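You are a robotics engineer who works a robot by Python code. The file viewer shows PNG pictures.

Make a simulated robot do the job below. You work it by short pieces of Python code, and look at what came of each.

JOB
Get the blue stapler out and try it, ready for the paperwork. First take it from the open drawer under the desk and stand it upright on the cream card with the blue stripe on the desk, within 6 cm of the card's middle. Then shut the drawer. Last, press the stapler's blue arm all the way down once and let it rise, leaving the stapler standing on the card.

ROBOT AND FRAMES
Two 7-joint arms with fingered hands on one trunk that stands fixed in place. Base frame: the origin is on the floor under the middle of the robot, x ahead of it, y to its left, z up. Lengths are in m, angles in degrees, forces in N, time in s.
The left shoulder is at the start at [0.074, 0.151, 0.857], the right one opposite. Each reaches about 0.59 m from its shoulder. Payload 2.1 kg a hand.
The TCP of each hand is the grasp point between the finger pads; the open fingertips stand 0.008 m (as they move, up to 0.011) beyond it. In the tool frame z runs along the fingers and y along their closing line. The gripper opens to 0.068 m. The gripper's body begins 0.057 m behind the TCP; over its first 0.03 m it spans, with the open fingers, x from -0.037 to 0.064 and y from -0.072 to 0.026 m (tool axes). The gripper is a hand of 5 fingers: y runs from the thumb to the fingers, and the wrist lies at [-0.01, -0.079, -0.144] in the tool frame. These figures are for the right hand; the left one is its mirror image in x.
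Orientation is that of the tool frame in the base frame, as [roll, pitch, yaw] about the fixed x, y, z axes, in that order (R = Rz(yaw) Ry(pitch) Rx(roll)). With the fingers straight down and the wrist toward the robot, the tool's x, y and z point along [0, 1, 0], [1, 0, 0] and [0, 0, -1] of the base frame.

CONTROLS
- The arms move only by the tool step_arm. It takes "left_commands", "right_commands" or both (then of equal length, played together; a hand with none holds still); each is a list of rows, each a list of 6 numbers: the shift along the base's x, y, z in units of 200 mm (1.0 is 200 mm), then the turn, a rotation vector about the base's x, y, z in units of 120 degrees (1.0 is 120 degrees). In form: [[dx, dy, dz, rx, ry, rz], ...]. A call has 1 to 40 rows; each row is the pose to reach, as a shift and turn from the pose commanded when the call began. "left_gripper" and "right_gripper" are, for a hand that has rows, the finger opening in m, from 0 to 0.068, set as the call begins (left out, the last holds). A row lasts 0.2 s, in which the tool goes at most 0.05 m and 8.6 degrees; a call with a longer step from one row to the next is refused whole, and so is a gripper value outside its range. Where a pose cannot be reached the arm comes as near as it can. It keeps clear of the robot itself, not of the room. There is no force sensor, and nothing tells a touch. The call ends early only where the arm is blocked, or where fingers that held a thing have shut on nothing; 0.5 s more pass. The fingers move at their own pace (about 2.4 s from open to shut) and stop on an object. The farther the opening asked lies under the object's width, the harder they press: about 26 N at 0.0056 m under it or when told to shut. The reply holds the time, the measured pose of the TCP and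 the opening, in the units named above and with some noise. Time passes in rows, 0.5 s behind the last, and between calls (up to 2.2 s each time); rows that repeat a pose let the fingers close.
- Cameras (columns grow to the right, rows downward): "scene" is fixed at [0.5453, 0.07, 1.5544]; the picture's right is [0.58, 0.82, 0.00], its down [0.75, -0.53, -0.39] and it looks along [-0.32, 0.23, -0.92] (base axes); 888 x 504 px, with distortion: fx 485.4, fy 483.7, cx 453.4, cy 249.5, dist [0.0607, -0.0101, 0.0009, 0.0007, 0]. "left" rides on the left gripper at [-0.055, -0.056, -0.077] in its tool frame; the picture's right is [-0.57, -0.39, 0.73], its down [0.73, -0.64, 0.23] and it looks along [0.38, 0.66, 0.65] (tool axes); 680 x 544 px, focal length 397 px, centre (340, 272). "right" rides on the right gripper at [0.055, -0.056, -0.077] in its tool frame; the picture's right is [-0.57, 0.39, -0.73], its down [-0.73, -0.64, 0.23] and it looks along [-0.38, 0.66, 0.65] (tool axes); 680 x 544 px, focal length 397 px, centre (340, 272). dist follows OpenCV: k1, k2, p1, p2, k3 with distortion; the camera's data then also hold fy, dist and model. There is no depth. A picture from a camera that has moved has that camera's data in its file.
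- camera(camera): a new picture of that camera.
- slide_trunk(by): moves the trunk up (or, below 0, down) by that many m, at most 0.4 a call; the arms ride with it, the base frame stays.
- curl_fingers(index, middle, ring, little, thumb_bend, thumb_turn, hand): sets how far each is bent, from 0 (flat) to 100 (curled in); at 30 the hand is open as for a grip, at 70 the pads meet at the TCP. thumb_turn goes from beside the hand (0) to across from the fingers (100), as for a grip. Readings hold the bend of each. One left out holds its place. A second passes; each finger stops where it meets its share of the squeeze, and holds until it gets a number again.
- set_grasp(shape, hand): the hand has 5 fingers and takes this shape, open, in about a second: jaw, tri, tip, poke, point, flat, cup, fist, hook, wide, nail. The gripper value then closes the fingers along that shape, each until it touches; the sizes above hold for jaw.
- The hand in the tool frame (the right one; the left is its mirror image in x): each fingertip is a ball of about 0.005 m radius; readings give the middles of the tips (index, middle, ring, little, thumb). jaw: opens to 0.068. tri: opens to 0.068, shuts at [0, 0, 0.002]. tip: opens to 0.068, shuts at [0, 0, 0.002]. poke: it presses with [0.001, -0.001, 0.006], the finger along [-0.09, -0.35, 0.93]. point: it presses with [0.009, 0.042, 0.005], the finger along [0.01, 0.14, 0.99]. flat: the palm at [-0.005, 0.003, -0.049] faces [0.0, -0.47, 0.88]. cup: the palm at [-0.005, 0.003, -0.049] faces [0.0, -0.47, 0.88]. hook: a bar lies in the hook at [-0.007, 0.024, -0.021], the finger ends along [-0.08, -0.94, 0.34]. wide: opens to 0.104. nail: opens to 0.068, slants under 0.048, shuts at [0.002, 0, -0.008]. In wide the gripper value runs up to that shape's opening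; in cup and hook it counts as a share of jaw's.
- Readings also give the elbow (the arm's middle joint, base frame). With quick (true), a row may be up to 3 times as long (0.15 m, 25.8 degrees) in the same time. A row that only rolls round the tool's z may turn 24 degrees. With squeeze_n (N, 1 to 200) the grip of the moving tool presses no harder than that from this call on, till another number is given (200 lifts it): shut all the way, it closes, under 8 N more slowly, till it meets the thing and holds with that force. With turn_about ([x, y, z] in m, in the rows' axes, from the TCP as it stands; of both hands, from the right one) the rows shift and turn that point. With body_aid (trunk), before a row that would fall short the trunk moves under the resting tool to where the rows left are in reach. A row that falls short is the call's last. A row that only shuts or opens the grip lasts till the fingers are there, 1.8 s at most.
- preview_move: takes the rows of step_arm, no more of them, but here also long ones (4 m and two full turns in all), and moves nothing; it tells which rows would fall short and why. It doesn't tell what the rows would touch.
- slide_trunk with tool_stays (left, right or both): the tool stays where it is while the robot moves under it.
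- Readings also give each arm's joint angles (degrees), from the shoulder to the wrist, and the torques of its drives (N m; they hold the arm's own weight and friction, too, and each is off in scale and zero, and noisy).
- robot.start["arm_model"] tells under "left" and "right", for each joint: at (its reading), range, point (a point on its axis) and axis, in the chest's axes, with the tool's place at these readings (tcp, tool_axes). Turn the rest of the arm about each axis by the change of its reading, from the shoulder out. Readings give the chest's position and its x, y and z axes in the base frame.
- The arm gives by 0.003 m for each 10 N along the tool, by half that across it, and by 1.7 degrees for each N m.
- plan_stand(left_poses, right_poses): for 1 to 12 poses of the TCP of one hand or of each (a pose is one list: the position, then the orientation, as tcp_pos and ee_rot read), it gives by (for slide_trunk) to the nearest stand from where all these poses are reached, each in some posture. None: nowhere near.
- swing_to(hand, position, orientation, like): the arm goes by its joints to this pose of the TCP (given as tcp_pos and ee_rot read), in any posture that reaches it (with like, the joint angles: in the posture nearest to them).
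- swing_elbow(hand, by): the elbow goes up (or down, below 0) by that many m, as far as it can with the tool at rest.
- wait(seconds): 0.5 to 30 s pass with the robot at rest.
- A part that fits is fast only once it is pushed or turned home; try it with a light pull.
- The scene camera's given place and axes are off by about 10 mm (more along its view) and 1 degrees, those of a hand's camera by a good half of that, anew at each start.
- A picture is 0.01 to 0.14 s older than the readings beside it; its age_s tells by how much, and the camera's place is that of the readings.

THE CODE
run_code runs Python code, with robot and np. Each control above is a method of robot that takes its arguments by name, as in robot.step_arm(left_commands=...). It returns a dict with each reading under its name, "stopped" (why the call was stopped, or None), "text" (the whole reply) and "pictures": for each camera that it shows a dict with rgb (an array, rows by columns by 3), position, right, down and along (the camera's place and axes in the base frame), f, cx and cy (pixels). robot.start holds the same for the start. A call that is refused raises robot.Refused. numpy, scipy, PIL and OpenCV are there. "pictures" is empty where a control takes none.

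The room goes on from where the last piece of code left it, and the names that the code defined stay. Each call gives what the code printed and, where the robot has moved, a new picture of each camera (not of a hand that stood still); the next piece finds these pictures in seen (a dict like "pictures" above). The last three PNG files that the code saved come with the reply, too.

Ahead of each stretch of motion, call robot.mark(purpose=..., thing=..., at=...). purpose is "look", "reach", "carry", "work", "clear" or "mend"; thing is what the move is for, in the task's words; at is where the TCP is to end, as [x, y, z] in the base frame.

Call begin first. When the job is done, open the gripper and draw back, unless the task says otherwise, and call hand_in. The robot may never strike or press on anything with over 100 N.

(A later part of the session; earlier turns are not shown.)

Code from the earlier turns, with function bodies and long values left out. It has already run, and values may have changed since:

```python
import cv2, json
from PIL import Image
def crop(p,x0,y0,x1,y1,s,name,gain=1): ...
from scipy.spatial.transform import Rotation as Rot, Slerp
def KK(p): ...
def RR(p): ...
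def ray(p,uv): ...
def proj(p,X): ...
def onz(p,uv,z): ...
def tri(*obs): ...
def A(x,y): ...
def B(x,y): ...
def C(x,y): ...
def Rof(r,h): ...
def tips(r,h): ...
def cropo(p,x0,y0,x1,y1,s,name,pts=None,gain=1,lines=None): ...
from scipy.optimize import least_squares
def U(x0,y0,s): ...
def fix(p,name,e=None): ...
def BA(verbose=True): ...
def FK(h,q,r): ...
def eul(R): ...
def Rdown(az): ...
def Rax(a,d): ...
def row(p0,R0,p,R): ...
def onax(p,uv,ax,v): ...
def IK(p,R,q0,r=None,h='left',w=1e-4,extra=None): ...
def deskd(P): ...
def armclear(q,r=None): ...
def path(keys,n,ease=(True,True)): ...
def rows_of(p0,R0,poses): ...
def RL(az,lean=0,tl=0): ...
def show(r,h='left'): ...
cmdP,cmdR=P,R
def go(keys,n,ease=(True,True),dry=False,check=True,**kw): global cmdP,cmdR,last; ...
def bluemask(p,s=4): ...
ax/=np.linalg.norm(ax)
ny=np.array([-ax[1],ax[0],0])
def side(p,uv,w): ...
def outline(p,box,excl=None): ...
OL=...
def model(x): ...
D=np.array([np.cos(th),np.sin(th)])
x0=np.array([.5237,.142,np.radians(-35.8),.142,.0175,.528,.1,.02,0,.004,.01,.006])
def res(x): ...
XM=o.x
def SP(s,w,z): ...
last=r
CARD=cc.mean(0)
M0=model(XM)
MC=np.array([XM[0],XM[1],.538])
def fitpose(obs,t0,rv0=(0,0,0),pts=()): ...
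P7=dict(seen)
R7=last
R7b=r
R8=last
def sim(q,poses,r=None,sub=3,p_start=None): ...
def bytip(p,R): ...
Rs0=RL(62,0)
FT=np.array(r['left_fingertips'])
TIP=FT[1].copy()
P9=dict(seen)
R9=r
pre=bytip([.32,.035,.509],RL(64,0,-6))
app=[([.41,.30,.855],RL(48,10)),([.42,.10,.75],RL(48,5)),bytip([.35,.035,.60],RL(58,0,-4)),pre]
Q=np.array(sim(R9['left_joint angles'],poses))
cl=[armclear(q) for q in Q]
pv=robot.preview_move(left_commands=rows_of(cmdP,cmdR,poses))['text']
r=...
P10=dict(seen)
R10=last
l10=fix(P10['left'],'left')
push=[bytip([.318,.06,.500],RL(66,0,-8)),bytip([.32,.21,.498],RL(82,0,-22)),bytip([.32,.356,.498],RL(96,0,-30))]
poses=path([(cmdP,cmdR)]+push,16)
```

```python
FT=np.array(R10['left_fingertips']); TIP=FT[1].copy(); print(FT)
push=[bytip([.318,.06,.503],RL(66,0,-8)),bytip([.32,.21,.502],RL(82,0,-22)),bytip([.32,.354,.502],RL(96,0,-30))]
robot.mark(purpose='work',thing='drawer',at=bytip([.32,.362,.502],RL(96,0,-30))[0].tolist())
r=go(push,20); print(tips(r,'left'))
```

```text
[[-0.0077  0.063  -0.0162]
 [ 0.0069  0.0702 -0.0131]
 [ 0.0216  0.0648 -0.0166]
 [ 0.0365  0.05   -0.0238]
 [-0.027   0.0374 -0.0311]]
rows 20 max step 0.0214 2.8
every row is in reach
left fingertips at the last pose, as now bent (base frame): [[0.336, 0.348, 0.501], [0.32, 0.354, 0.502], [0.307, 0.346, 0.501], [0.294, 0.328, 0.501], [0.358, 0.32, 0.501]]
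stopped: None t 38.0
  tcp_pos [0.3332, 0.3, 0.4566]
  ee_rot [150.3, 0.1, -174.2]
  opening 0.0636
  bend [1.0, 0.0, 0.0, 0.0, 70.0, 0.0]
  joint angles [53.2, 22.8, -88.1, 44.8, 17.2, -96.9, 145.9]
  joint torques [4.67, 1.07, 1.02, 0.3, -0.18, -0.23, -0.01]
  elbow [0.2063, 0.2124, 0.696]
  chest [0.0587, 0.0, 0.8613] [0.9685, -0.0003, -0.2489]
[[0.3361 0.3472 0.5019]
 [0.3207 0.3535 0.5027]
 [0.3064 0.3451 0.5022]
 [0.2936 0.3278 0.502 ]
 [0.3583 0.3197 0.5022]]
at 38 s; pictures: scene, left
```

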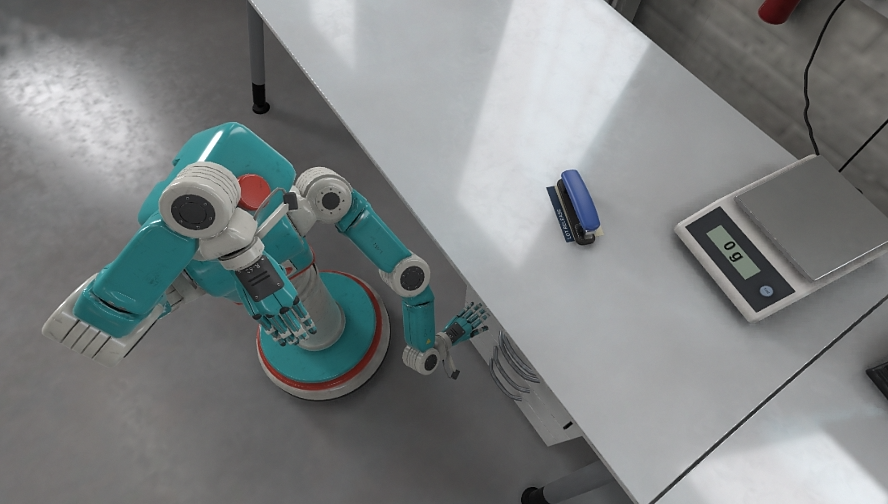

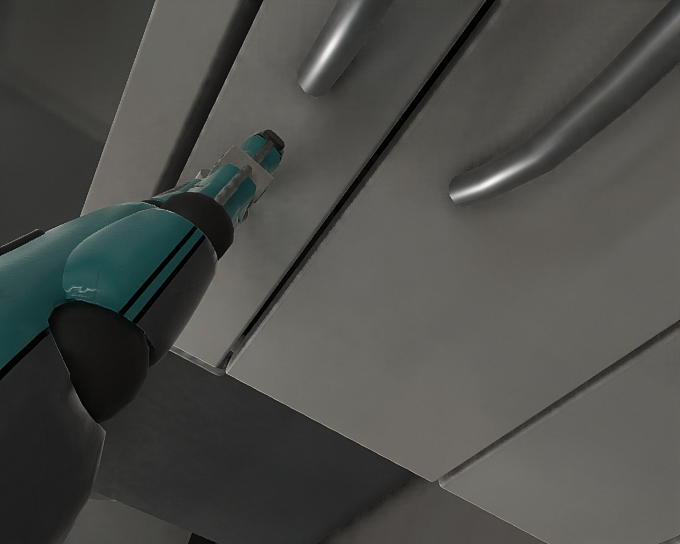

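```python
P11=dict(seen); R11=last; l11=fix(P11['left'],'left')
crop(l11,150,310,330,440,6,'a.png',1.6)
print('top drawer',[onax(l11,q,0,.234) for q in [(172,346),(219,369)]],'second',[onax(l11,q,0,.234) for q in [(229,372),(434,481)]])
```

```text
top drawer [array([0.234 , 0.36  , 0.4964]), array([0.234 , 0.3611, 0.4706])] second [array([0.234 , 0.3624, 0.4653]), array([0.234 , 0.3628, 0.3268])]
at 38 s; pictures: a.png
```

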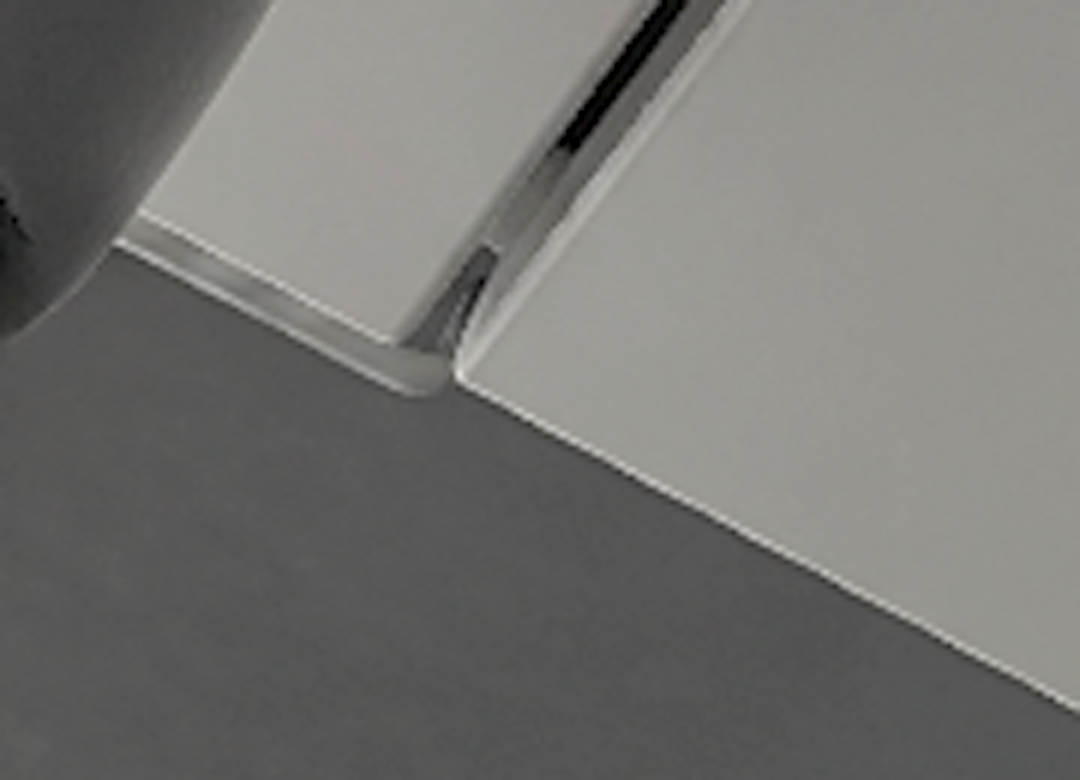

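```python
r=go([(cmdP+[0,.007,0],cmdR)],3); print(tips(r,'left'))
```

```text
rows 3 max step 0.0027 0.0
every row is in reach
left fingertips at the last pose, as now bent (base frame): [[0.336, 0.355, 0.501], [0.32, 0.361, 0.502], [0.306, 0.353, 0.501], [0.294, 0.335, 0.501], [0.358, 0.327, 0.501]]
stopped: None t 39.0
  tcp_pos [0.3323, 0.3048, 0.4571]
  ee_rot [149.8, 0.0, -174.1]
  opening 0.0636
  bend [1.0, 0.0, 0.0, 0.0, 70.0, 0.0]
  joint angles [53.1, 23.3, -88.1, 44.7, 16.9, -96.5, 145.7]
  joint torques [4.28, 3.96, 0.56, -1.5, -0.34, -0.39, 0.03]
  elbow [0.2093, 0.2126, 0.6946]
  chest [0.0592, -0.0013, 0.8625] [0.9685, -0.0003, -0.2489]
[[0.3352 0.3516 0.5028]
 [0.3198 0.358  0.5019]
 [0.3056 0.3494 0.5032]
 [0.2928 0.3321 0.5028]
 [0.3574 0.3242 0.5028]]
at 39 s; pictures: scene, left
```

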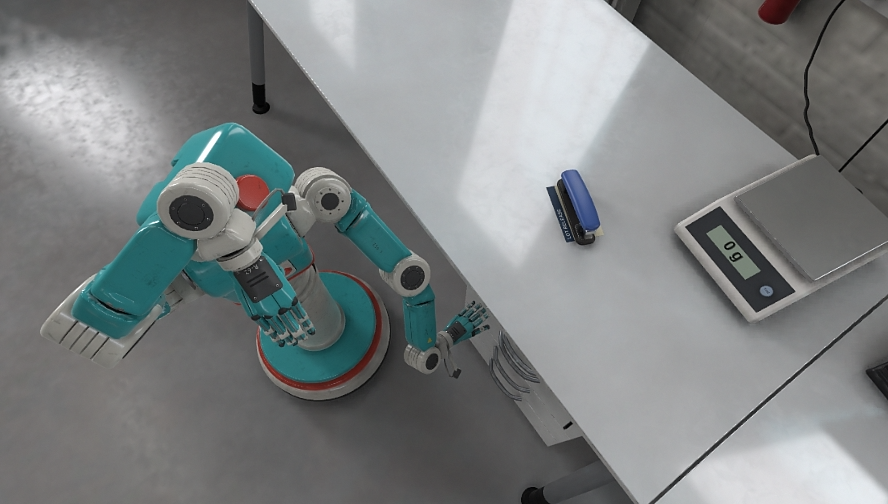

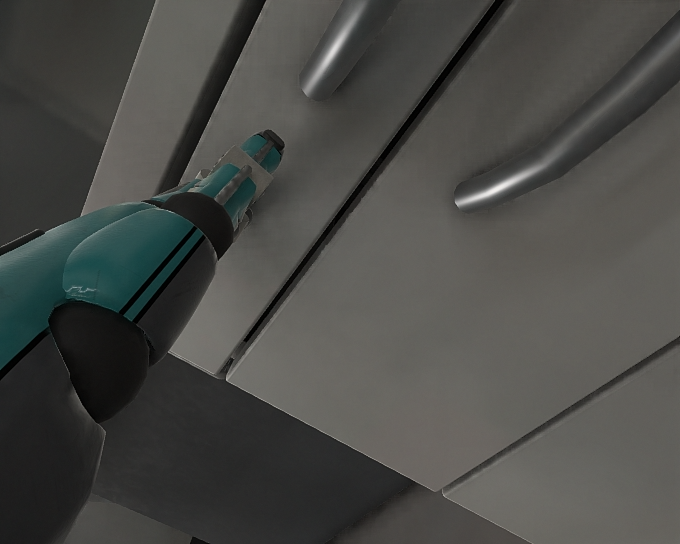

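```python
P12=dict(seen); R12=last; l12=fix(P12['left'],'left'); s12=fix(P12['scene'],'scene')
a=cropo(l12,160,330,280,420,6,None,gain=1.6); b=cropo(l12,390,450,510,540,6,None,gain=1.6)
Image.fromarray(np.hstack([a,b])).save('a.png')
cropo(s12,450,280,600,460,6,'b.png',gain=1.5,lines=[[[.6605,.364,.04],[.6605,.364,.53]]])
for l,top,bot,sec,slab in ((l11,[(262,3),(180,175)],[(484,3),(240,335)],[(498,3),(252,337)],[(155,2),(82,213)]),(l12,[(266,3),(182,175)],[(493,3),(243,340)],[(508,3),(256,341)],[(156,2),(82,213)])):
    print('top edge',[onz(l,q,.528) for q in top],'slab top',[onz(l,q,.5577) for q in slab])
def jac(r):
    q=np.array(r['left_joint angles'],float); P,Rq,_=FK('left',q,r); J=np.zeros((6,7))
    for i in range(7):
        dq=q.copy(); dq[i]+=.1; Pb,Rb,_=FK('left',dq,r); J[:,i]=np.r_[Pb-P,Rot.from_matrix(Rb@Rq.T).as_rotvec()]/np.radians(.1)
    return J,Rq
def force(r,r0,c):
    J,Rq=jac(r); d=Rq@c; Jc=J[:3]+np.cross(J[3:].T,d).T
    dt=np.array(r['left_joint torques'])-r0['left_joint torques']
    F=np.linalg.lstsq(Jc.T,dt,rcond=None)[0]; return F,(Jc.T@F-dt).round(2)
print(force(R12,R11,TIP),force(R7,R7b,np.zeros(3)))
```

```text
top edge [array([0.3832, 0.3636, 0.528 ]), array([0.3158, 0.3637, 0.528 ])] slab top [array([0.3634, 0.3656, 0.5577]), array([0.2724, 0.3667, 0.5577])]
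top edge [array([0.3843, 0.3628, 0.528 ]), array([0.3196, 0.3617, 0.528 ])] slab top [array([0.3646, 0.365 , 0.5577]), array([0.2764, 0.3658, 0.5577])]
(array([-0.8405,  6.9428, -0.209 ]), array([ 0.04,  0.15,  0.27,  0.24,  0.07, -0.05, -0.03])) (array([-1.3967,  0.6332, -7.7788]), array([ 0.04, -0.08, -0.08,  0.1 , -0.3 , -0.12, -0.04]))
at 39 s; pictures: a.png, b.png
```

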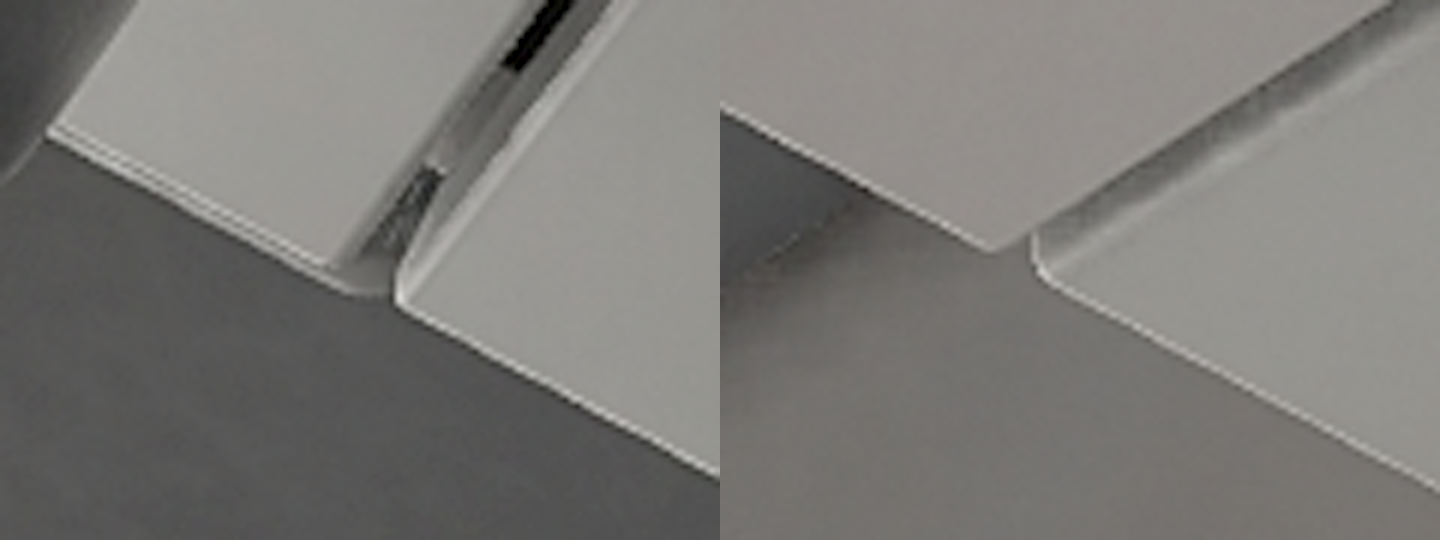

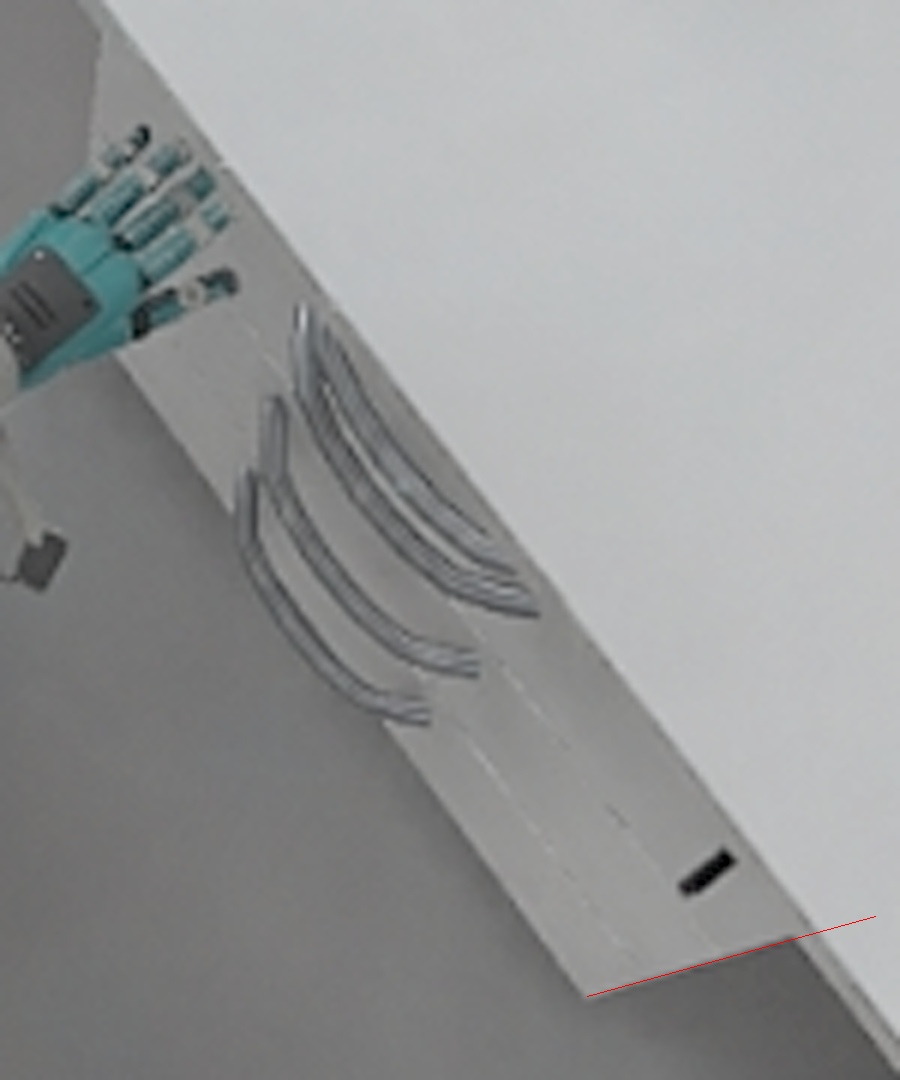

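```python
c=robot.camera(camera='left'); l13=fix(c['pictures']['left'],'left'); print(c['text'][:700])
ims=[cropo(l,175,335,265,400,7,None,gain=1.6) for l in (l11,l12,l13)]
Image.fromarray(np.hstack(ims)).save('a.png')
ims=[cropo(l,130,0,530,230,3,None,gain=1.6) for l in (l11,l13)]
Image.fromarray(np.vstack(ims)).save('b.png')
```

```text
taken
at 39 s; pictures: a.png, b.png
```

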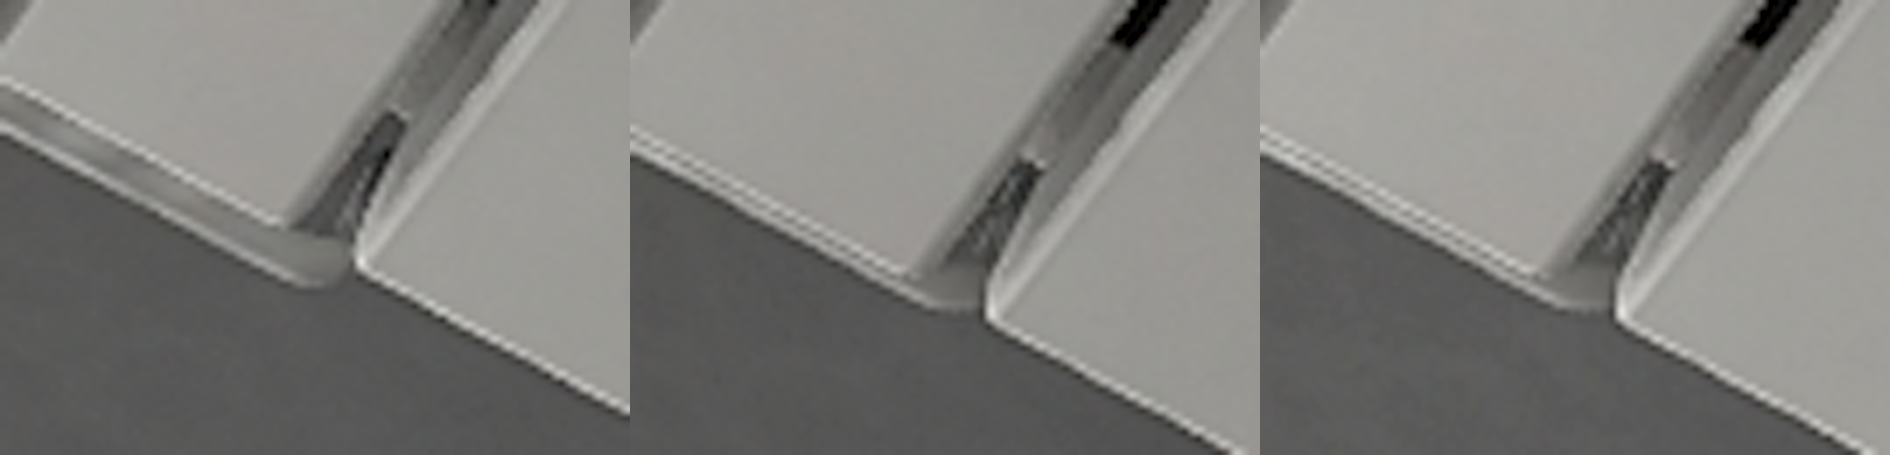

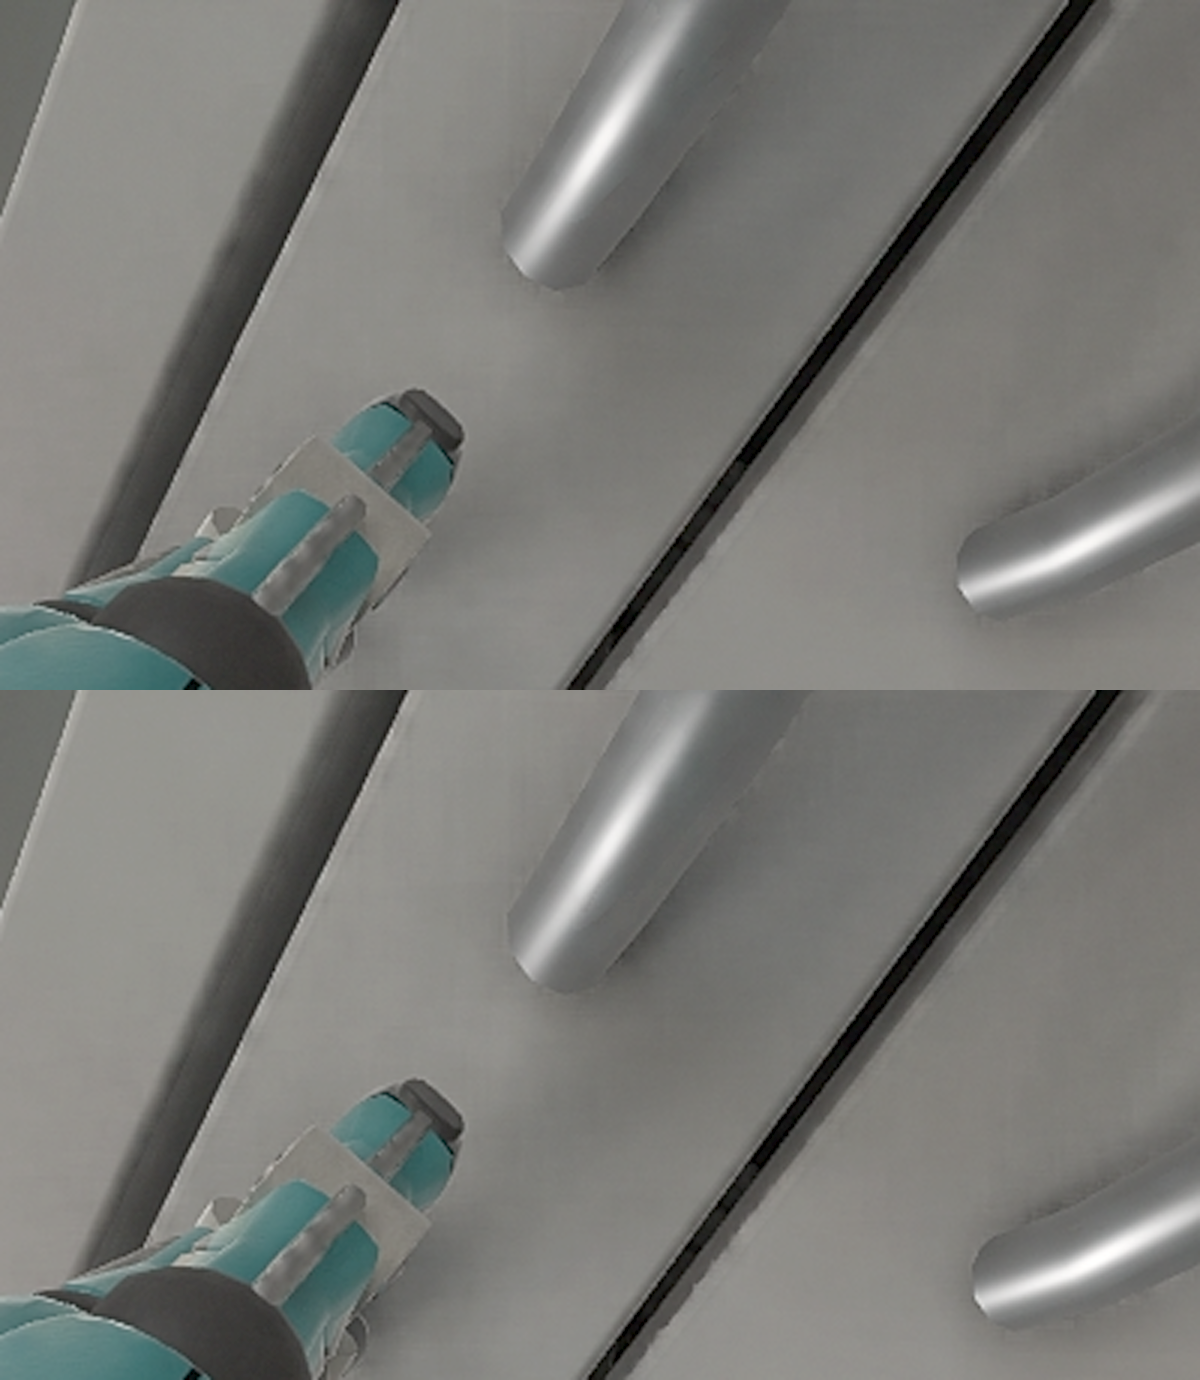

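```python
l9=fix(P9['left'],'left'); s10=fix(P10['scene'],'scene')
def outl(p,poly):
    mm=bluemask(p).astype(np.uint8); M=np.zeros_like(mm); cv2.fillPoly(M,[(np.array(poly)*4).astype(np.int32)],1); M&=mm
    M=cv2.morphologyEx(M,cv2.MORPH_OPEN,np.ones((7,7),np.uint8))
    cs,_=cv2.findContours(M,cv2.RETR_EXTERNAL,cv2.CHAIN_APPROX_NONE)
    return (np.vstack([k[:,0] for k in cs if cv2.contourArea(k)>1500])+.5)/4-.5
al=lambda a:a[:,0]>0
o9=outl(l9,[(430,260),(520,290),(500,350),(330,530),(310,543),(260,543),(260,460)]); spoly=[(554,165),(585,160),(610,235),(580,240)]; o10=outl(s10,spoly)
xs,e=fitpose([(l9,o9,1.5,al),(s10,o10,.7,al)],np.array([.313,.549,.786]),rv0=(0,0,.23)); Rs=Rot.from_rotvec(xs[3:]).as_matrix()
print(xs,e,Rs@ax,Rs@ny,'off card',xs[:2]-CARD[:2])
l7=fix(P7['left'],'left'); o7=outl(l7,[(190,140),(610,140),(610,240),(280,543),(180,543)])
x7,e=fitpose([(l7,o7,3,al)],xs[:3]-[0,0,.002],rv0=xs[3:]); print(x7,e,Rot.from_rotvec(x7[3:]).as_matrix()@ax)
sax=Rs@ax; sax[2]=0; sax/=np.linalg.norm(sax); sny=np.array([-sax[1],sax[0],0]); SC=np.array([xs[0],xs[1],0])
Mw=(M0-MC)@Rs.T+xs[:3]; ss=(Mw-SC)@sax
print([(s,Mw[abs(ss-s)<.005,2].max().round(4).item()) for s in (-.06,-.03,0,.02,.04,.05,.06)])
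print('anvil',tri((l9,(476,390)),(l7,(518,349))),tri((l9,(520,345)),(l7,(603,283))))
def SQ(s,w,z): return SC+s*sax+w*sny+np.array([0,0,z])
cropo(s10,540,160,615,255,11,'a.png',gain=1.6,pts=[SQ(.066,0,z) for z in (.74,.75,.76,.77,.78,.79,.80)])
cropo(l9,400,260,580,440,6,'b.png',gain=1.6,pts=[SQ(.066,-.01,z) for z in (.74,.75,.76,.77,.78,.79,.80)])
```

```text
[ 0.3112  0.5505  0.7863  0.1166 -0.0225  0.2318] 0.708480730329864 [ 0.9239 -0.3808 -0.037 ] [0.3825 0.9171 0.1122] off card [-0.0023  0.0005]
[0.3131 0.5477 0.7865 0.0344 0.0657 0.2327] 0.48769125123038626 [ 0.9215 -0.3813 -0.0739]
[(-0.06, 0.7873), (-0.03, 0.7939), (0, 0.7992), (0.02, 0.8004), (0.04, 0.8005), (0.05, 0.8), (0.06, 0.7991)]
anvil (array([0.3381, 0.521 , 0.7603]), array([0.0002, 0.0002])) (array([0.3644, 0.5099, 0.7584]), array([0.0004, 0.0004]))
at 39 s; pictures: a.png, b.png
```

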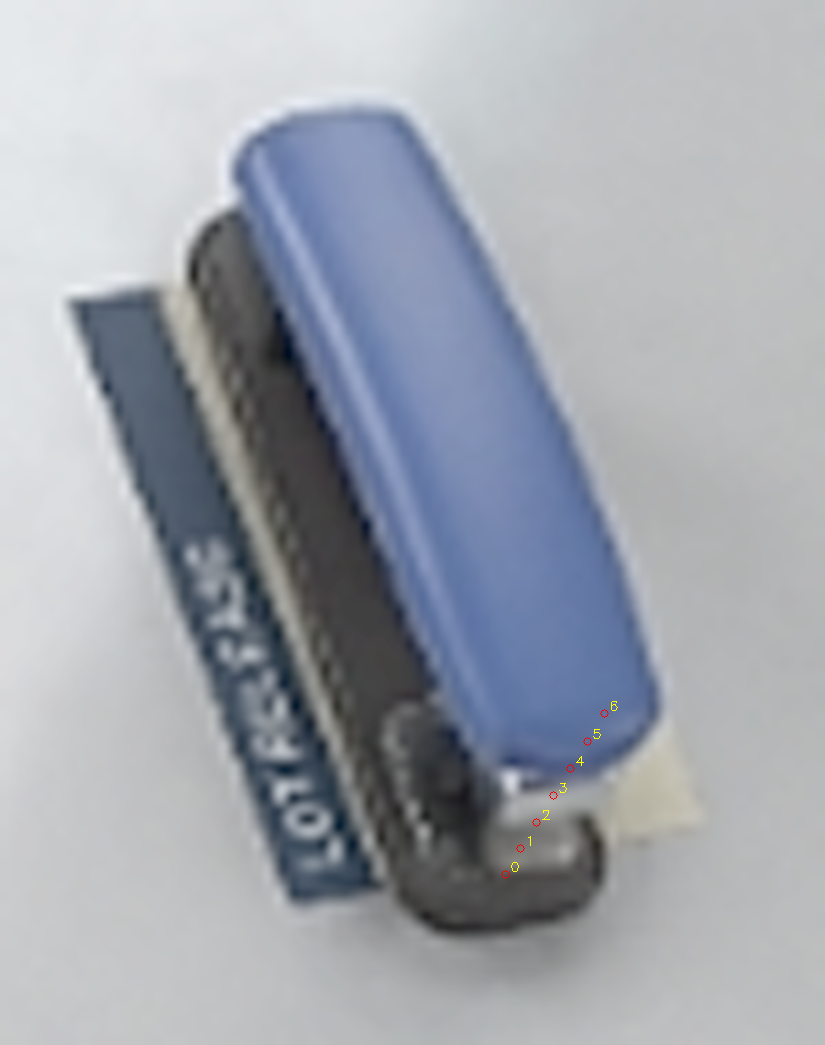

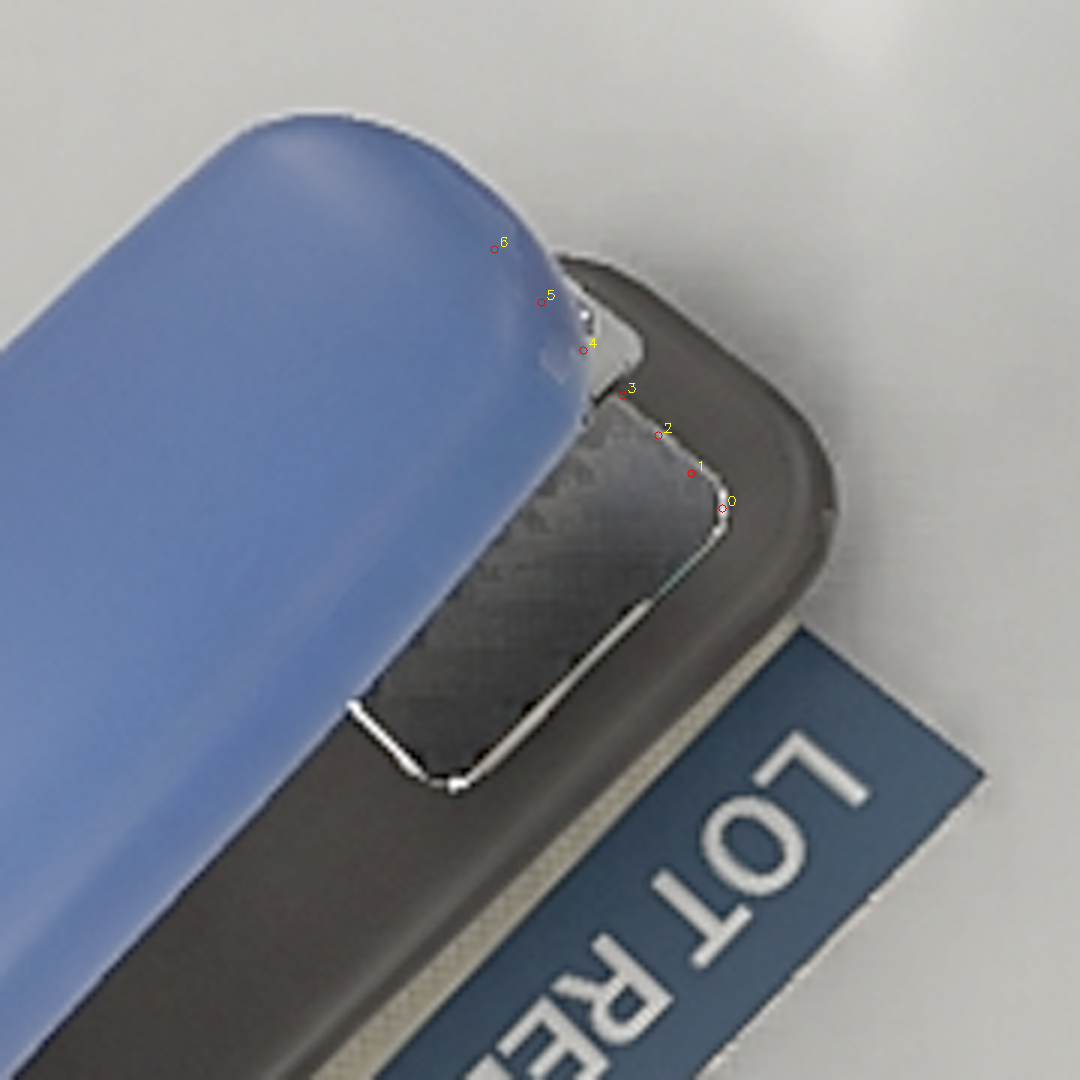

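```python
def m2(x):
    y=x[:12].copy(); y[0],y[1],y[2]=x[12:15]; y[5]+=x[15]; return model(y)
def res(x):
    M=model(x[:12]); Mb=m2(x)
    return np.concatenate([((proj(p,M)@D).max(0)-(o@D).max(0))/sg for (p,o),sg in zip(OL,(1,1,1,3,4))]+[((proj(p,Mb)@D).max(0)-(o@D).max(0))/sg for p,o,sg in ((l9,o9,2),(s10,o10,.7))]+[(x[:12]-x0)/np.array([.02,.02,.2,.02,.01,.02,.2,.01,.01,.004,.003,.002])])
o=least_squares(res,np.r_[XM,.311,.55,np.radians(-22.4),.248],x_scale=.01); print(o.x,np.sqrt(np.mean(o.fun**2)))
SC=np.array([o.x[12],o.x[13],0]); saz=np.degrees(o.x[14]); sax=np.array([np.cos(o.x[14]),np.sin(o.x[14]),0]); sny=np.array([-sax[1],sax[0],0])
Mw=m2(o.x); ss=(Mw-SC)@sax
print(saz,[(s,Mw[abs(ss-s)<.005,2].max().round(4).item()) for s in (-.06,-.03,0,.02,.04,.05,.06)])
u=U(540,160,11); v=U(400,260,6)
def sw(X): X=np.atleast_2d(X); return np.c_[(X-SC)@sax,(X-SC)@sny,X[:,2]]
print('base near',sw([onz(s10,u(290,590),.7405),onz(l9,v(600,815),.741)]),'far',sw(onz(s10,u(603,850),.749)))
print('anvil',sw(tri((s10,u(388,722)),(l9,v(452,788)))[0]),sw(tri((s10,u(440,860)),(l9,v(724,510)))[0]))
print('magazine corner',sw(tri((s10,u(505,820)),(l9,v(640,358)))[0]))
for lean in (0,5,10):
  for tl in (0,-8):
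    R=RL(saz+90,lean,tl); P=SQ(.048,0,.805)-R@np.array([.004,.038,.003])
    q,e=IK(P,R,np.array([138,80,-95,60,70,-70,30.]),R8); print(lean,tl,q.round(0),round(e,4))
```

```text
[ 0.5241  0.1416 -0.6187  0.1396  0.016   0.5319  0.0596  0.0182  0.0047  0.007   0.0131  0.0091  0.311   0.5509 -0.414   0.2494] 0.7934634501098227
-23.72327930097205 [(-0.06, 0.7862), (-0.03, 0.7937), (0, 0.7998), (0.02, 0.802), (0.04, 0.8024), (0.05, 0.8022), (0.06, 0.8019)]
base near [[ 0.0053 -0.0186  0.7405]
 [ 0.0414 -0.0194  0.741 ]] far [[0.069  0.0154 0.749 ]]
anvil [[ 0.0342 -0.0097  0.7408]] [[ 0.0659 -0.0129  0.7503]]
magazine corner [[ 0.0694 -0.0082  0.7706]]
0 0 [136.  84. -99.  74.  57. -89.  50.] 0.0
0 -8 [ 134.   89. -100.   85.   50.  -86.   57.] 0.0001
5 0 [136.  86. -98.  75.  59. -86.  51.] 0.0
5 -8 [134.  91. -99.  86.  52. -83.  59.] 0.0001
10 0 [136.  89. -97.  77.  61. -84.  53.] 0.0
10 -8 [134.  94. -99.  88.  53. -80.  60.] 0.0001
at 39 s; pictures: none, as the robot has not moved
```

```python
Rq=RL(saz+90,0,0); MT=np.array([.007,.0388,.003])
def press_pose(z,s=.046,w=-.0005): return (SQ(s,w,z)-Rq@MT,Rq)
out=[bytip([.345,.30,.512],RL(88,0,-26)),bytip([.45,.215,.62],RL(66,3,-12)),bytip([.51,.21,.77],RL(55,5,-4)),bytip([.49,.30,.865],RL(54,5,0)),bytip([.41,.48,.865],RL(62,2,0)),press_pose(.828)]
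poses=path([(cmdP,cmdR)]+out,26)
for (p,R),q in zip(poses,sim(R12['left_joint angles'],poses,R12)):
    pts=FK('left',q,R12)[2]; q2,e=IK(p,R,q,R12,extra=lambda a,pts:[.01*(a[2]+70)])
    print((p+R@TIP).round(3),q.round(0),'elb',pts[3].round(3),'wr',pts[5].round(3),round(armclear(q),3),round(armclear(q2),3),'tips',deskd(p+FT@R.T).min().round(3))
print(robot.preview_move(left_commands=rows_of(cmdP,cmdR,poses+[press_pose(.80),press_pose(.765)]))['text'])
```

```text
[0.321 0.356 0.502] [ 53.  23. -88.  44.  17. -96. 146.] elb [0.207 0.21  0.694] wr [0.333 0.16  0.542] 0.078 0.082 tips 0.198
[0.326 0.342 0.503] [ 53.  23. -88.  48.  17. -98. 146.] elb [0.208 0.209 0.694] wr [0.332 0.147 0.546] 0.079 0.084 tips 0.197
[0.334 0.321 0.506] [  54.   22.  -89.   53.   16. -101.  146.] elb [0.21  0.207 0.696] wr [0.331 0.126 0.554] 0.08 0.086 tips 0.193
[0.346 0.299 0.512] [  55.   22.  -89.   59.   16. -104.  145.] elb [0.214 0.206 0.698] wr [0.331 0.106 0.566] 0.082 0.088 tips 0.187
[0.365 0.276 0.525] [  58.   22.  -89.   66.   16. -106.  143.] elb [0.221 0.208 0.705] wr [0.335 0.087 0.588] 0.08 0.087 tips 0.175
[0.389 0.251 0.547] [  62.   23.  -89.   73.   17. -109.  139.] elb [0.232 0.209 0.717] wr [0.344 0.069 0.621] 0.079 0.085 tips 0.157
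[0.416 0.23  0.576] [  67.   23.  -87.   80.   19. -110.  134.] elb [0.244 0.21  0.732] wr [0.355 0.057 0.659] 0.077 0.083 tips 0.137
[0.44  0.217 0.606] [  72.   25.  -85.   85.   22. -110.  128.] elb [0.253 0.217 0.75 ] wr [0.365 0.054 0.7  ] 0.071 0.077 tips 0.118
[0.459 0.214 0.637] [  77.   27.  -83.   90.   25. -110.  122.] elb [0.259 0.226 0.768] wr [0.374 0.061 0.738] 0.067 0.067 tips 0.097
[0.478 0.213 0.673] [  82.   29.  -79.   91.   29. -110.  116.] elb [0.266 0.231 0.788] wr [0.386 0.067 0.78 ] 0.073 0.067 tips 0.079
[0.494 0.212 0.712] [  88.   29.  -76.   90.   33. -111.  109.] elb [0.271 0.233 0.809] wr [0.397 0.074 0.823] 0.086 0.079 tips 0.076
[0.506 0.211 0.748] [  94.   30.  -73.   89.   37. -111.  103.] elb [0.275 0.234 0.829] wr [0.404 0.081 0.865] 0.102 0.098 tips 0.077
[0.51  0.212 0.781] [  98.   30.  -70.   88.   41. -113.   98.] elb [0.276 0.236 0.847] wr [0.404 0.089 0.903] 0.117 0.117 tips 0.086
[0.506 0.231 0.818] [ 104.   33.  -67.   87.   45. -115.   92.] elb [0.271 0.247 0.866] wr [0.401 0.111 0.943] 0.131 0.135 tips 0.097
[0.499 0.263 0.85 ] [ 110.   39.  -67.   86.   50. -115.   86.] elb [0.259 0.265 0.886] wr [0.395 0.146 0.978] 0.146 0.149 tips 0.114
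[0.491 0.297 0.865] [ 112.   44.  -65.   86.   52. -114.   79.] elb [0.245 0.284 0.892] wr [0.387 0.183 0.996] 0.147 0.151 tips 0.125
[0.479 0.331 0.865] [ 112.   50.  -65.   87.   52. -114.   76.] elb [0.23  0.301 0.89 ] wr [0.379 0.213 0.996] 0.142 0.147 tips 0.125
[0.463 0.368 0.865] [ 112.   57.  -64.   87.   53. -112.   72.] elb [0.212 0.317 0.888] wr [0.368 0.247 0.996] 0.138 0.143 tips 0.125
[0.445 0.407 0.865] [ 112.   63.  -64.   87.   53. -110.   67.] elb [0.192 0.332 0.885] wr [0.355 0.283 0.997] 0.136 0.139 tips 0.125
[0.427 0.445 0.865] [ 112.   68.  -63.   85.   52. -108.   61.] elb [0.174 0.342 0.884] wr [0.342 0.318 0.997] 0.134 0.137 tips 0.125
[0.41  0.479 0.865] [ 113.   72.  -63.   81.   52. -105.   56.] elb [0.161 0.349 0.883] wr [0.329 0.349 0.997] 0.133 0.135 tips 0.125
[0.396 0.507 0.862] [ 113.   75.  -63.   77.   51. -103.   51.] elb [0.151 0.353 0.882] wr [0.32  0.375 0.993] 0.131 0.133 tips 0.122
[0.383 0.53  0.855] [ 112.   77.  -64.   74.   50. -100.   48.] elb [0.143 0.356 0.879] wr [0.311 0.395 0.987] 0.13 0.132 tips 0.115
[0.374 0.547 0.849] [111.  79. -64.  72.  50. -98.  46.] elb [0.137 0.358 0.878] wr [0.304 0.411 0.981] 0.129 0.13 tips 0.109
[0.368 0.557 0.845] [111.  80. -64.  70.  50. -96.  44.] elb [0.134 0.359 0.877] wr [0.3   0.42  0.977] 0.128 0.13 tips 0.105
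[0.366 0.561 0.844] [111.  80. -64.  70.  50. -96.  44.] elb [0.133 0.359 0.877] wr [0.299 0.423 0.976] 0.128 0.129 tips 0.104
rows 28 max step 0.0472 6.1
every row is in reach
left fingertips at the last pose, as now bent (base frame): [[0.376, 0.548, 0.784], [0.365, 0.56, 0.779], [0.349, 0.561, 0.784], [0.331, 0.554, 0.792], [0.383, 0.517, 0.799]]
at 39 s; pictures: scene
```

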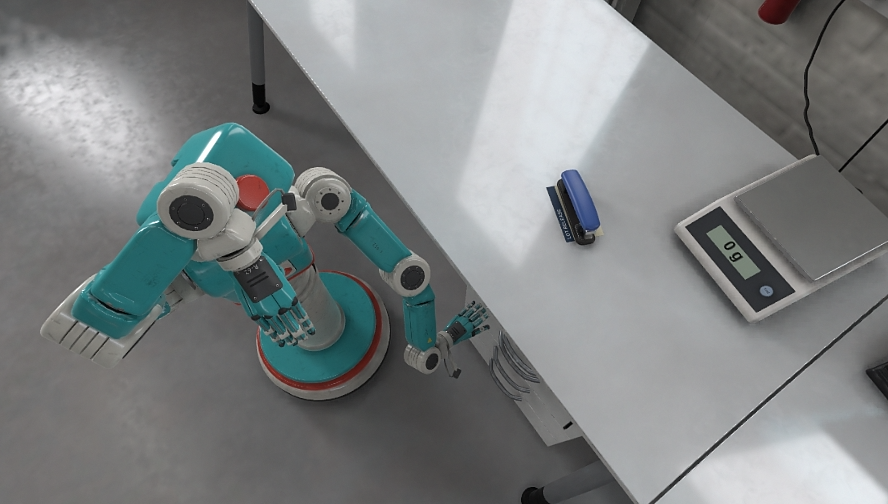

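```python
out=[bytip([.348,.295,.510],RL(88,0,-26)),bytip([.47,.20,.61],RL(66,3,-12)),bytip([.54,.195,.77],RL(55,5,-3)),bytip([.505,.30,.865],RL(54,5,0)),bytip([.41,.48,.865],RL(62,2,0)),press_pose(.828)]
poses=path([(cmdP,cmdR)]+out,27)
cl=min(armclear(q) for q in sim(R12['left_joint angles'],poses,R12)); print(cl)
robot.mark(purpose='reach',thing="stapler's blue arm",at=press_pose(.828)[0].tolist())
if cl>.075:
    r=go(out,27)
    if r and r['stopped'] is None:
        r=robot.set_grasp(shape='jaw',hand='left'); last=r; show(r); print(sw(tips(r,'left')))
```

```text
0.07844038454211184
rows 27 max step 0.0479 5.9
every row is in reach
left fingertips at the last pose, as now bent (base frame): [[0.376, 0.548, 0.847], [0.365, 0.56, 0.842], [0.349, 0.561, 0.847], [0.331, 0.554, 0.855], [0.383, 0.517, 0.862]]
stopped: None t 45.3
  tcp_pos [0.3431, 0.4936, 0.8313]
  ee_rot [-179.7, -0.3, 156.3]
  opening 0.0636
  bend [1.0, 0.0, 0.0, 0.0, 70.0, 0.0]
  joint angles [109.7, 79.5, -61.7, 70.4, 49.0, -97.0, 43.8]
  joint torques [2.89, -0.45, 1.95, 0.95, -0.09, 0.2, 0.06]
  elbow [0.1333, 0.3641, 0.8753]
  chest [0.0589, 0.0019, 0.8623] [0.9686, -0.0006, -0.2487]
stopped: None t 46.2
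  tcp_pos [0.3431, 0.4935, 0.8314]
  ee_rot [-179.7, -0.3, 156.3]
  opening 0.0642
  bend [31.0, 28.0, 27.0, 24.0, 32.0, 87.0]
  joint angles [109.7, 79.5, -61.7, 70.4, 49.0, -97.0, 43.8]
  joint torques [3.24, -0.28, 2.1, 0.68, -0.11, 0.15, 0.0]
  elbow [0.1333, 0.3641, 0.8753]
  chest [0.0589, 0.0019, 0.8623] [0.9686, -0.0006, -0.2487]
[[ 0.0562 -0.0006  0.8295]
 [ 0.046   0.0016  0.8296]
 [ 0.0329  0.0026  0.8323]
 [ 0.0234  0.0002  0.8452]
 [ 0.0588 -0.0748  0.8292]]
at 46 s; pictures: scene, left
```

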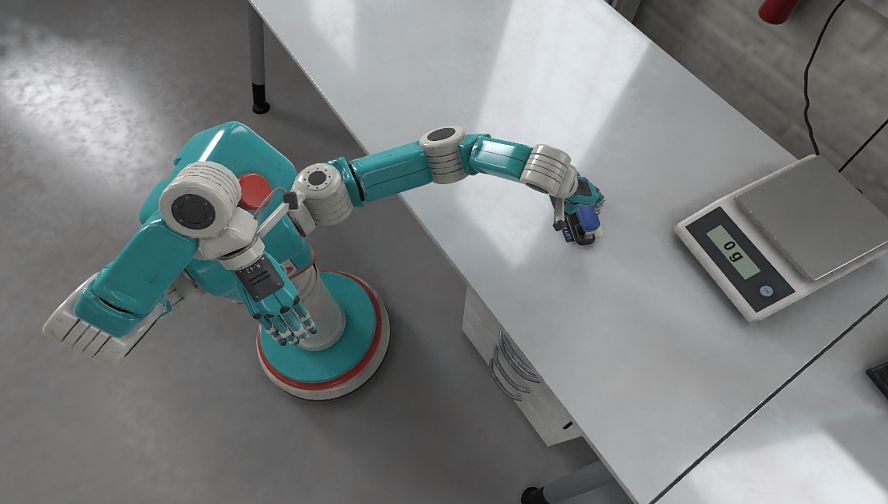

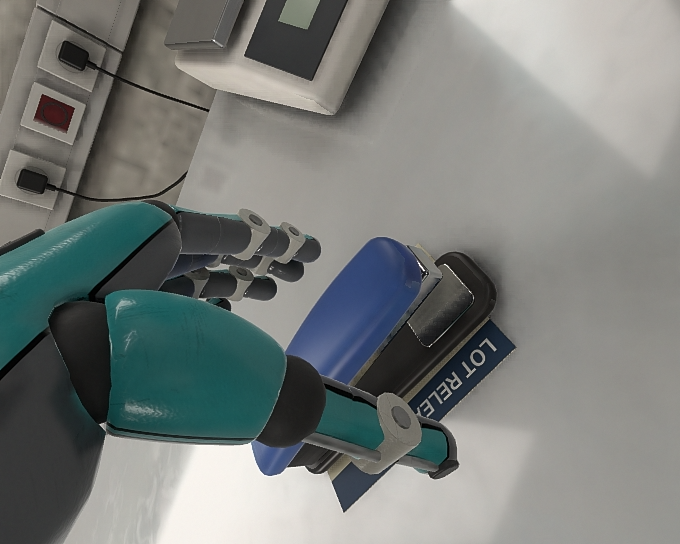

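```python
P14=dict(seen); R14=last; l14=fix(P14['left'],'left')
robot.mark(purpose='work',thing="stapler's blue arm",at=press_pose(.783,w=-.001)[0].tolist())
r=go([press_pose(.785,w=-.001)],9)
P_=sw(tips(r,'left')); print(P_); print(force(r,R14,MT))
l=fix(r['pictures']['left'],'left') if 'left' in r['pictures'] else fix(robot.camera(camera='left')['pictures']['left'],'left')
def sideview(l,w=-.009,name=None):
    ss,zz=np.meshgrid(np.linspace(0,.09,630),np.linspace(.83,.73,700))
    X=SC+ss.reshape(-1,1)*sax+w*sny+zz.reshape(-1,1)*np.array([0,0,1.]); uv=proj(l,X).astype(np.float32).reshape(700,630,2)
    im=cv2.remap(l['rgb'],uv[...,0],uv[...,1],cv2.INTER_CUBIC); im=(255*(im/255.)**(1/1.5)).astype(np.uint8)
    for k in range(0,700,70): cv2.line(im,(600,k),(630,k),(255,0,0),1); cv2.putText(im,'%.2f'%(.83-k/7000),(565,k+4),0,.4,(255,0,0))
    return im
Image.fromarray(np.hstack([sideview(l14),sideview(l)])).save('a.png')
```

```text
rows 9 max step 0.0059 0.0
every row is in reach
left fingertips at the last pose, as now bent (base frame): [[0.363, 0.527, 0.787], [0.354, 0.533, 0.786], [0.343, 0.539, 0.789], [0.333, 0.541, 0.802], [0.335, 0.459, 0.786]]
stopped: None t 48.5
  tcp_pos [0.3449, 0.4929, 0.7893]
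  ee_rot [179.8, -0.1, 156.1]
  opening 0.0609
  bend [31.0, 29.0, 30.0, 29.0, 37.0, 98.0]
  joint angles [100.5, 85.0, -64.6, 76.4, 54.0, -88.3, 51.1]
  joint torques [1.32, 1.84, 1.02, -0.49, 0.08, -0.66, 0.01]
  elbow [0.1189, 0.3646, 0.8633]
  chest [0.0596, 0.0013, 0.861] [0.9686, -0.0005, -0.2486]
[[ 0.0582 -0.0021  0.7875]
 [ 0.0484  0.0011  0.7882]
 [ 0.0367 -0.0002  0.7896]
 [ 0.0271 -0.001   0.803 ]
 [ 0.0538 -0.0785  0.7887]]
(array([-4.2716,  1.5086, -4.7176]), array([ 0.33, -0.19, -0.35, -0.1 , -0.25, -0.25,  0.01]))
at 49 s; pictures: scene, left, a.png
```

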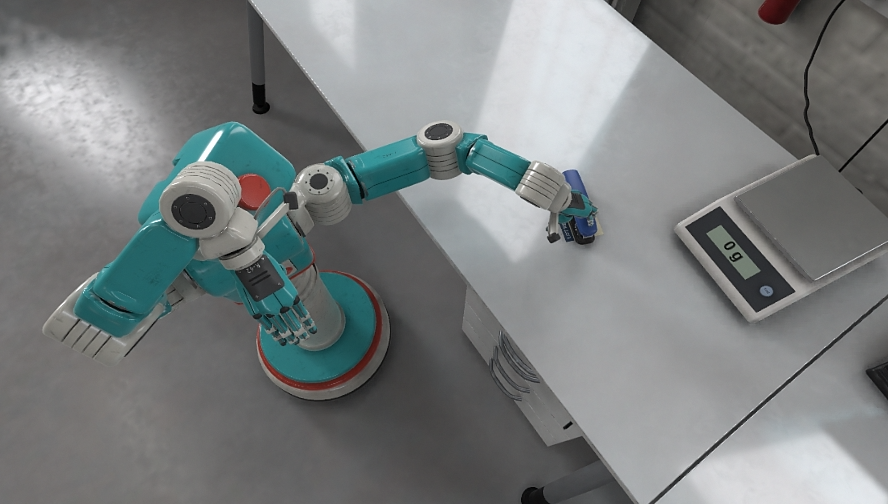

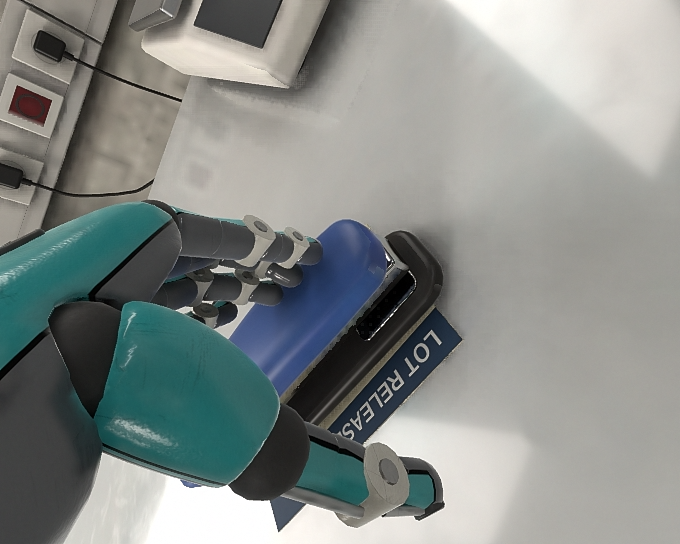

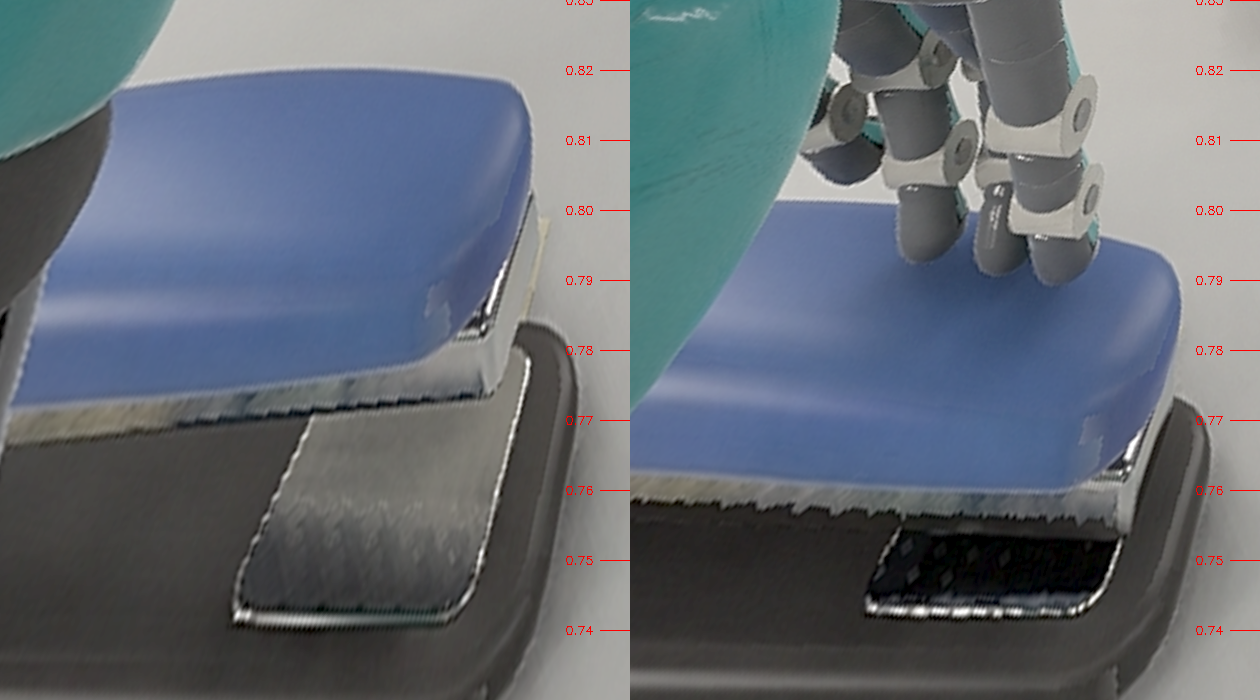

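```python
P15=dict(seen); R15=last; l15=l
r=go([press_pose(.776,w=-.001)],4)
print(sw(tips(r,'left'))); print(force(r,R14,MT),force(r,R15,MT))
l=fix(robot.camera(camera='left')['pictures']['left'],'left')
Image.fromarray(np.hstack([sideview(l15),sideview(l)])).save('a.png')
```

```text
rows 4 max step 0.0027 0.0
every row is in reach
left fingertips at the last pose, as now bent (base frame): [[0.363, 0.526, 0.777], [0.353, 0.532, 0.777], [0.343, 0.537, 0.779], [0.333, 0.539, 0.792], [0.328, 0.457, 0.778]]
stopped: None t 52.7
  tcp_pos [0.3442, 0.4923, 0.7881]
  ee_rot [178.3, -0.2, 156.2]
  opening 0.061
  bend [31.0, 28.0, 29.0, 29.0, 37.0, 98.0]
  joint angles [99.3, 85.6, -65.2, 77.9, 53.3, -86.8, 52.8]
  joint torques [-2.7, 0.47, -2.93, -0.82, 1.95, -1.6, 0.07]
  elbow [0.1152, 0.3683, 0.866]
  chest [0.0566, -0.0011, 0.8632] [0.9692, 0.0003, -0.2464]
[[ 0.0578 -0.0028  0.7873]
 [ 0.0451  0.0013  0.7883]
 [ 0.0363 -0.0011  0.7894]
 [ 0.0266 -0.0023  0.8028]
 [ 0.0535 -0.0793  0.7864]]
(array([ -3.2891,  -0.3964, -19.9287]), array([ 0.18, -0.26, -0.12, -0.2 , -0.27, -0.33, -0.09])) (array([  0.9977,  -2.0036, -15.3427]), array([-0.16, -0.07,  0.23, -0.09, -0.03, -0.09, -0.1 ]))
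at 53 s; pictures: scene, a.png
```

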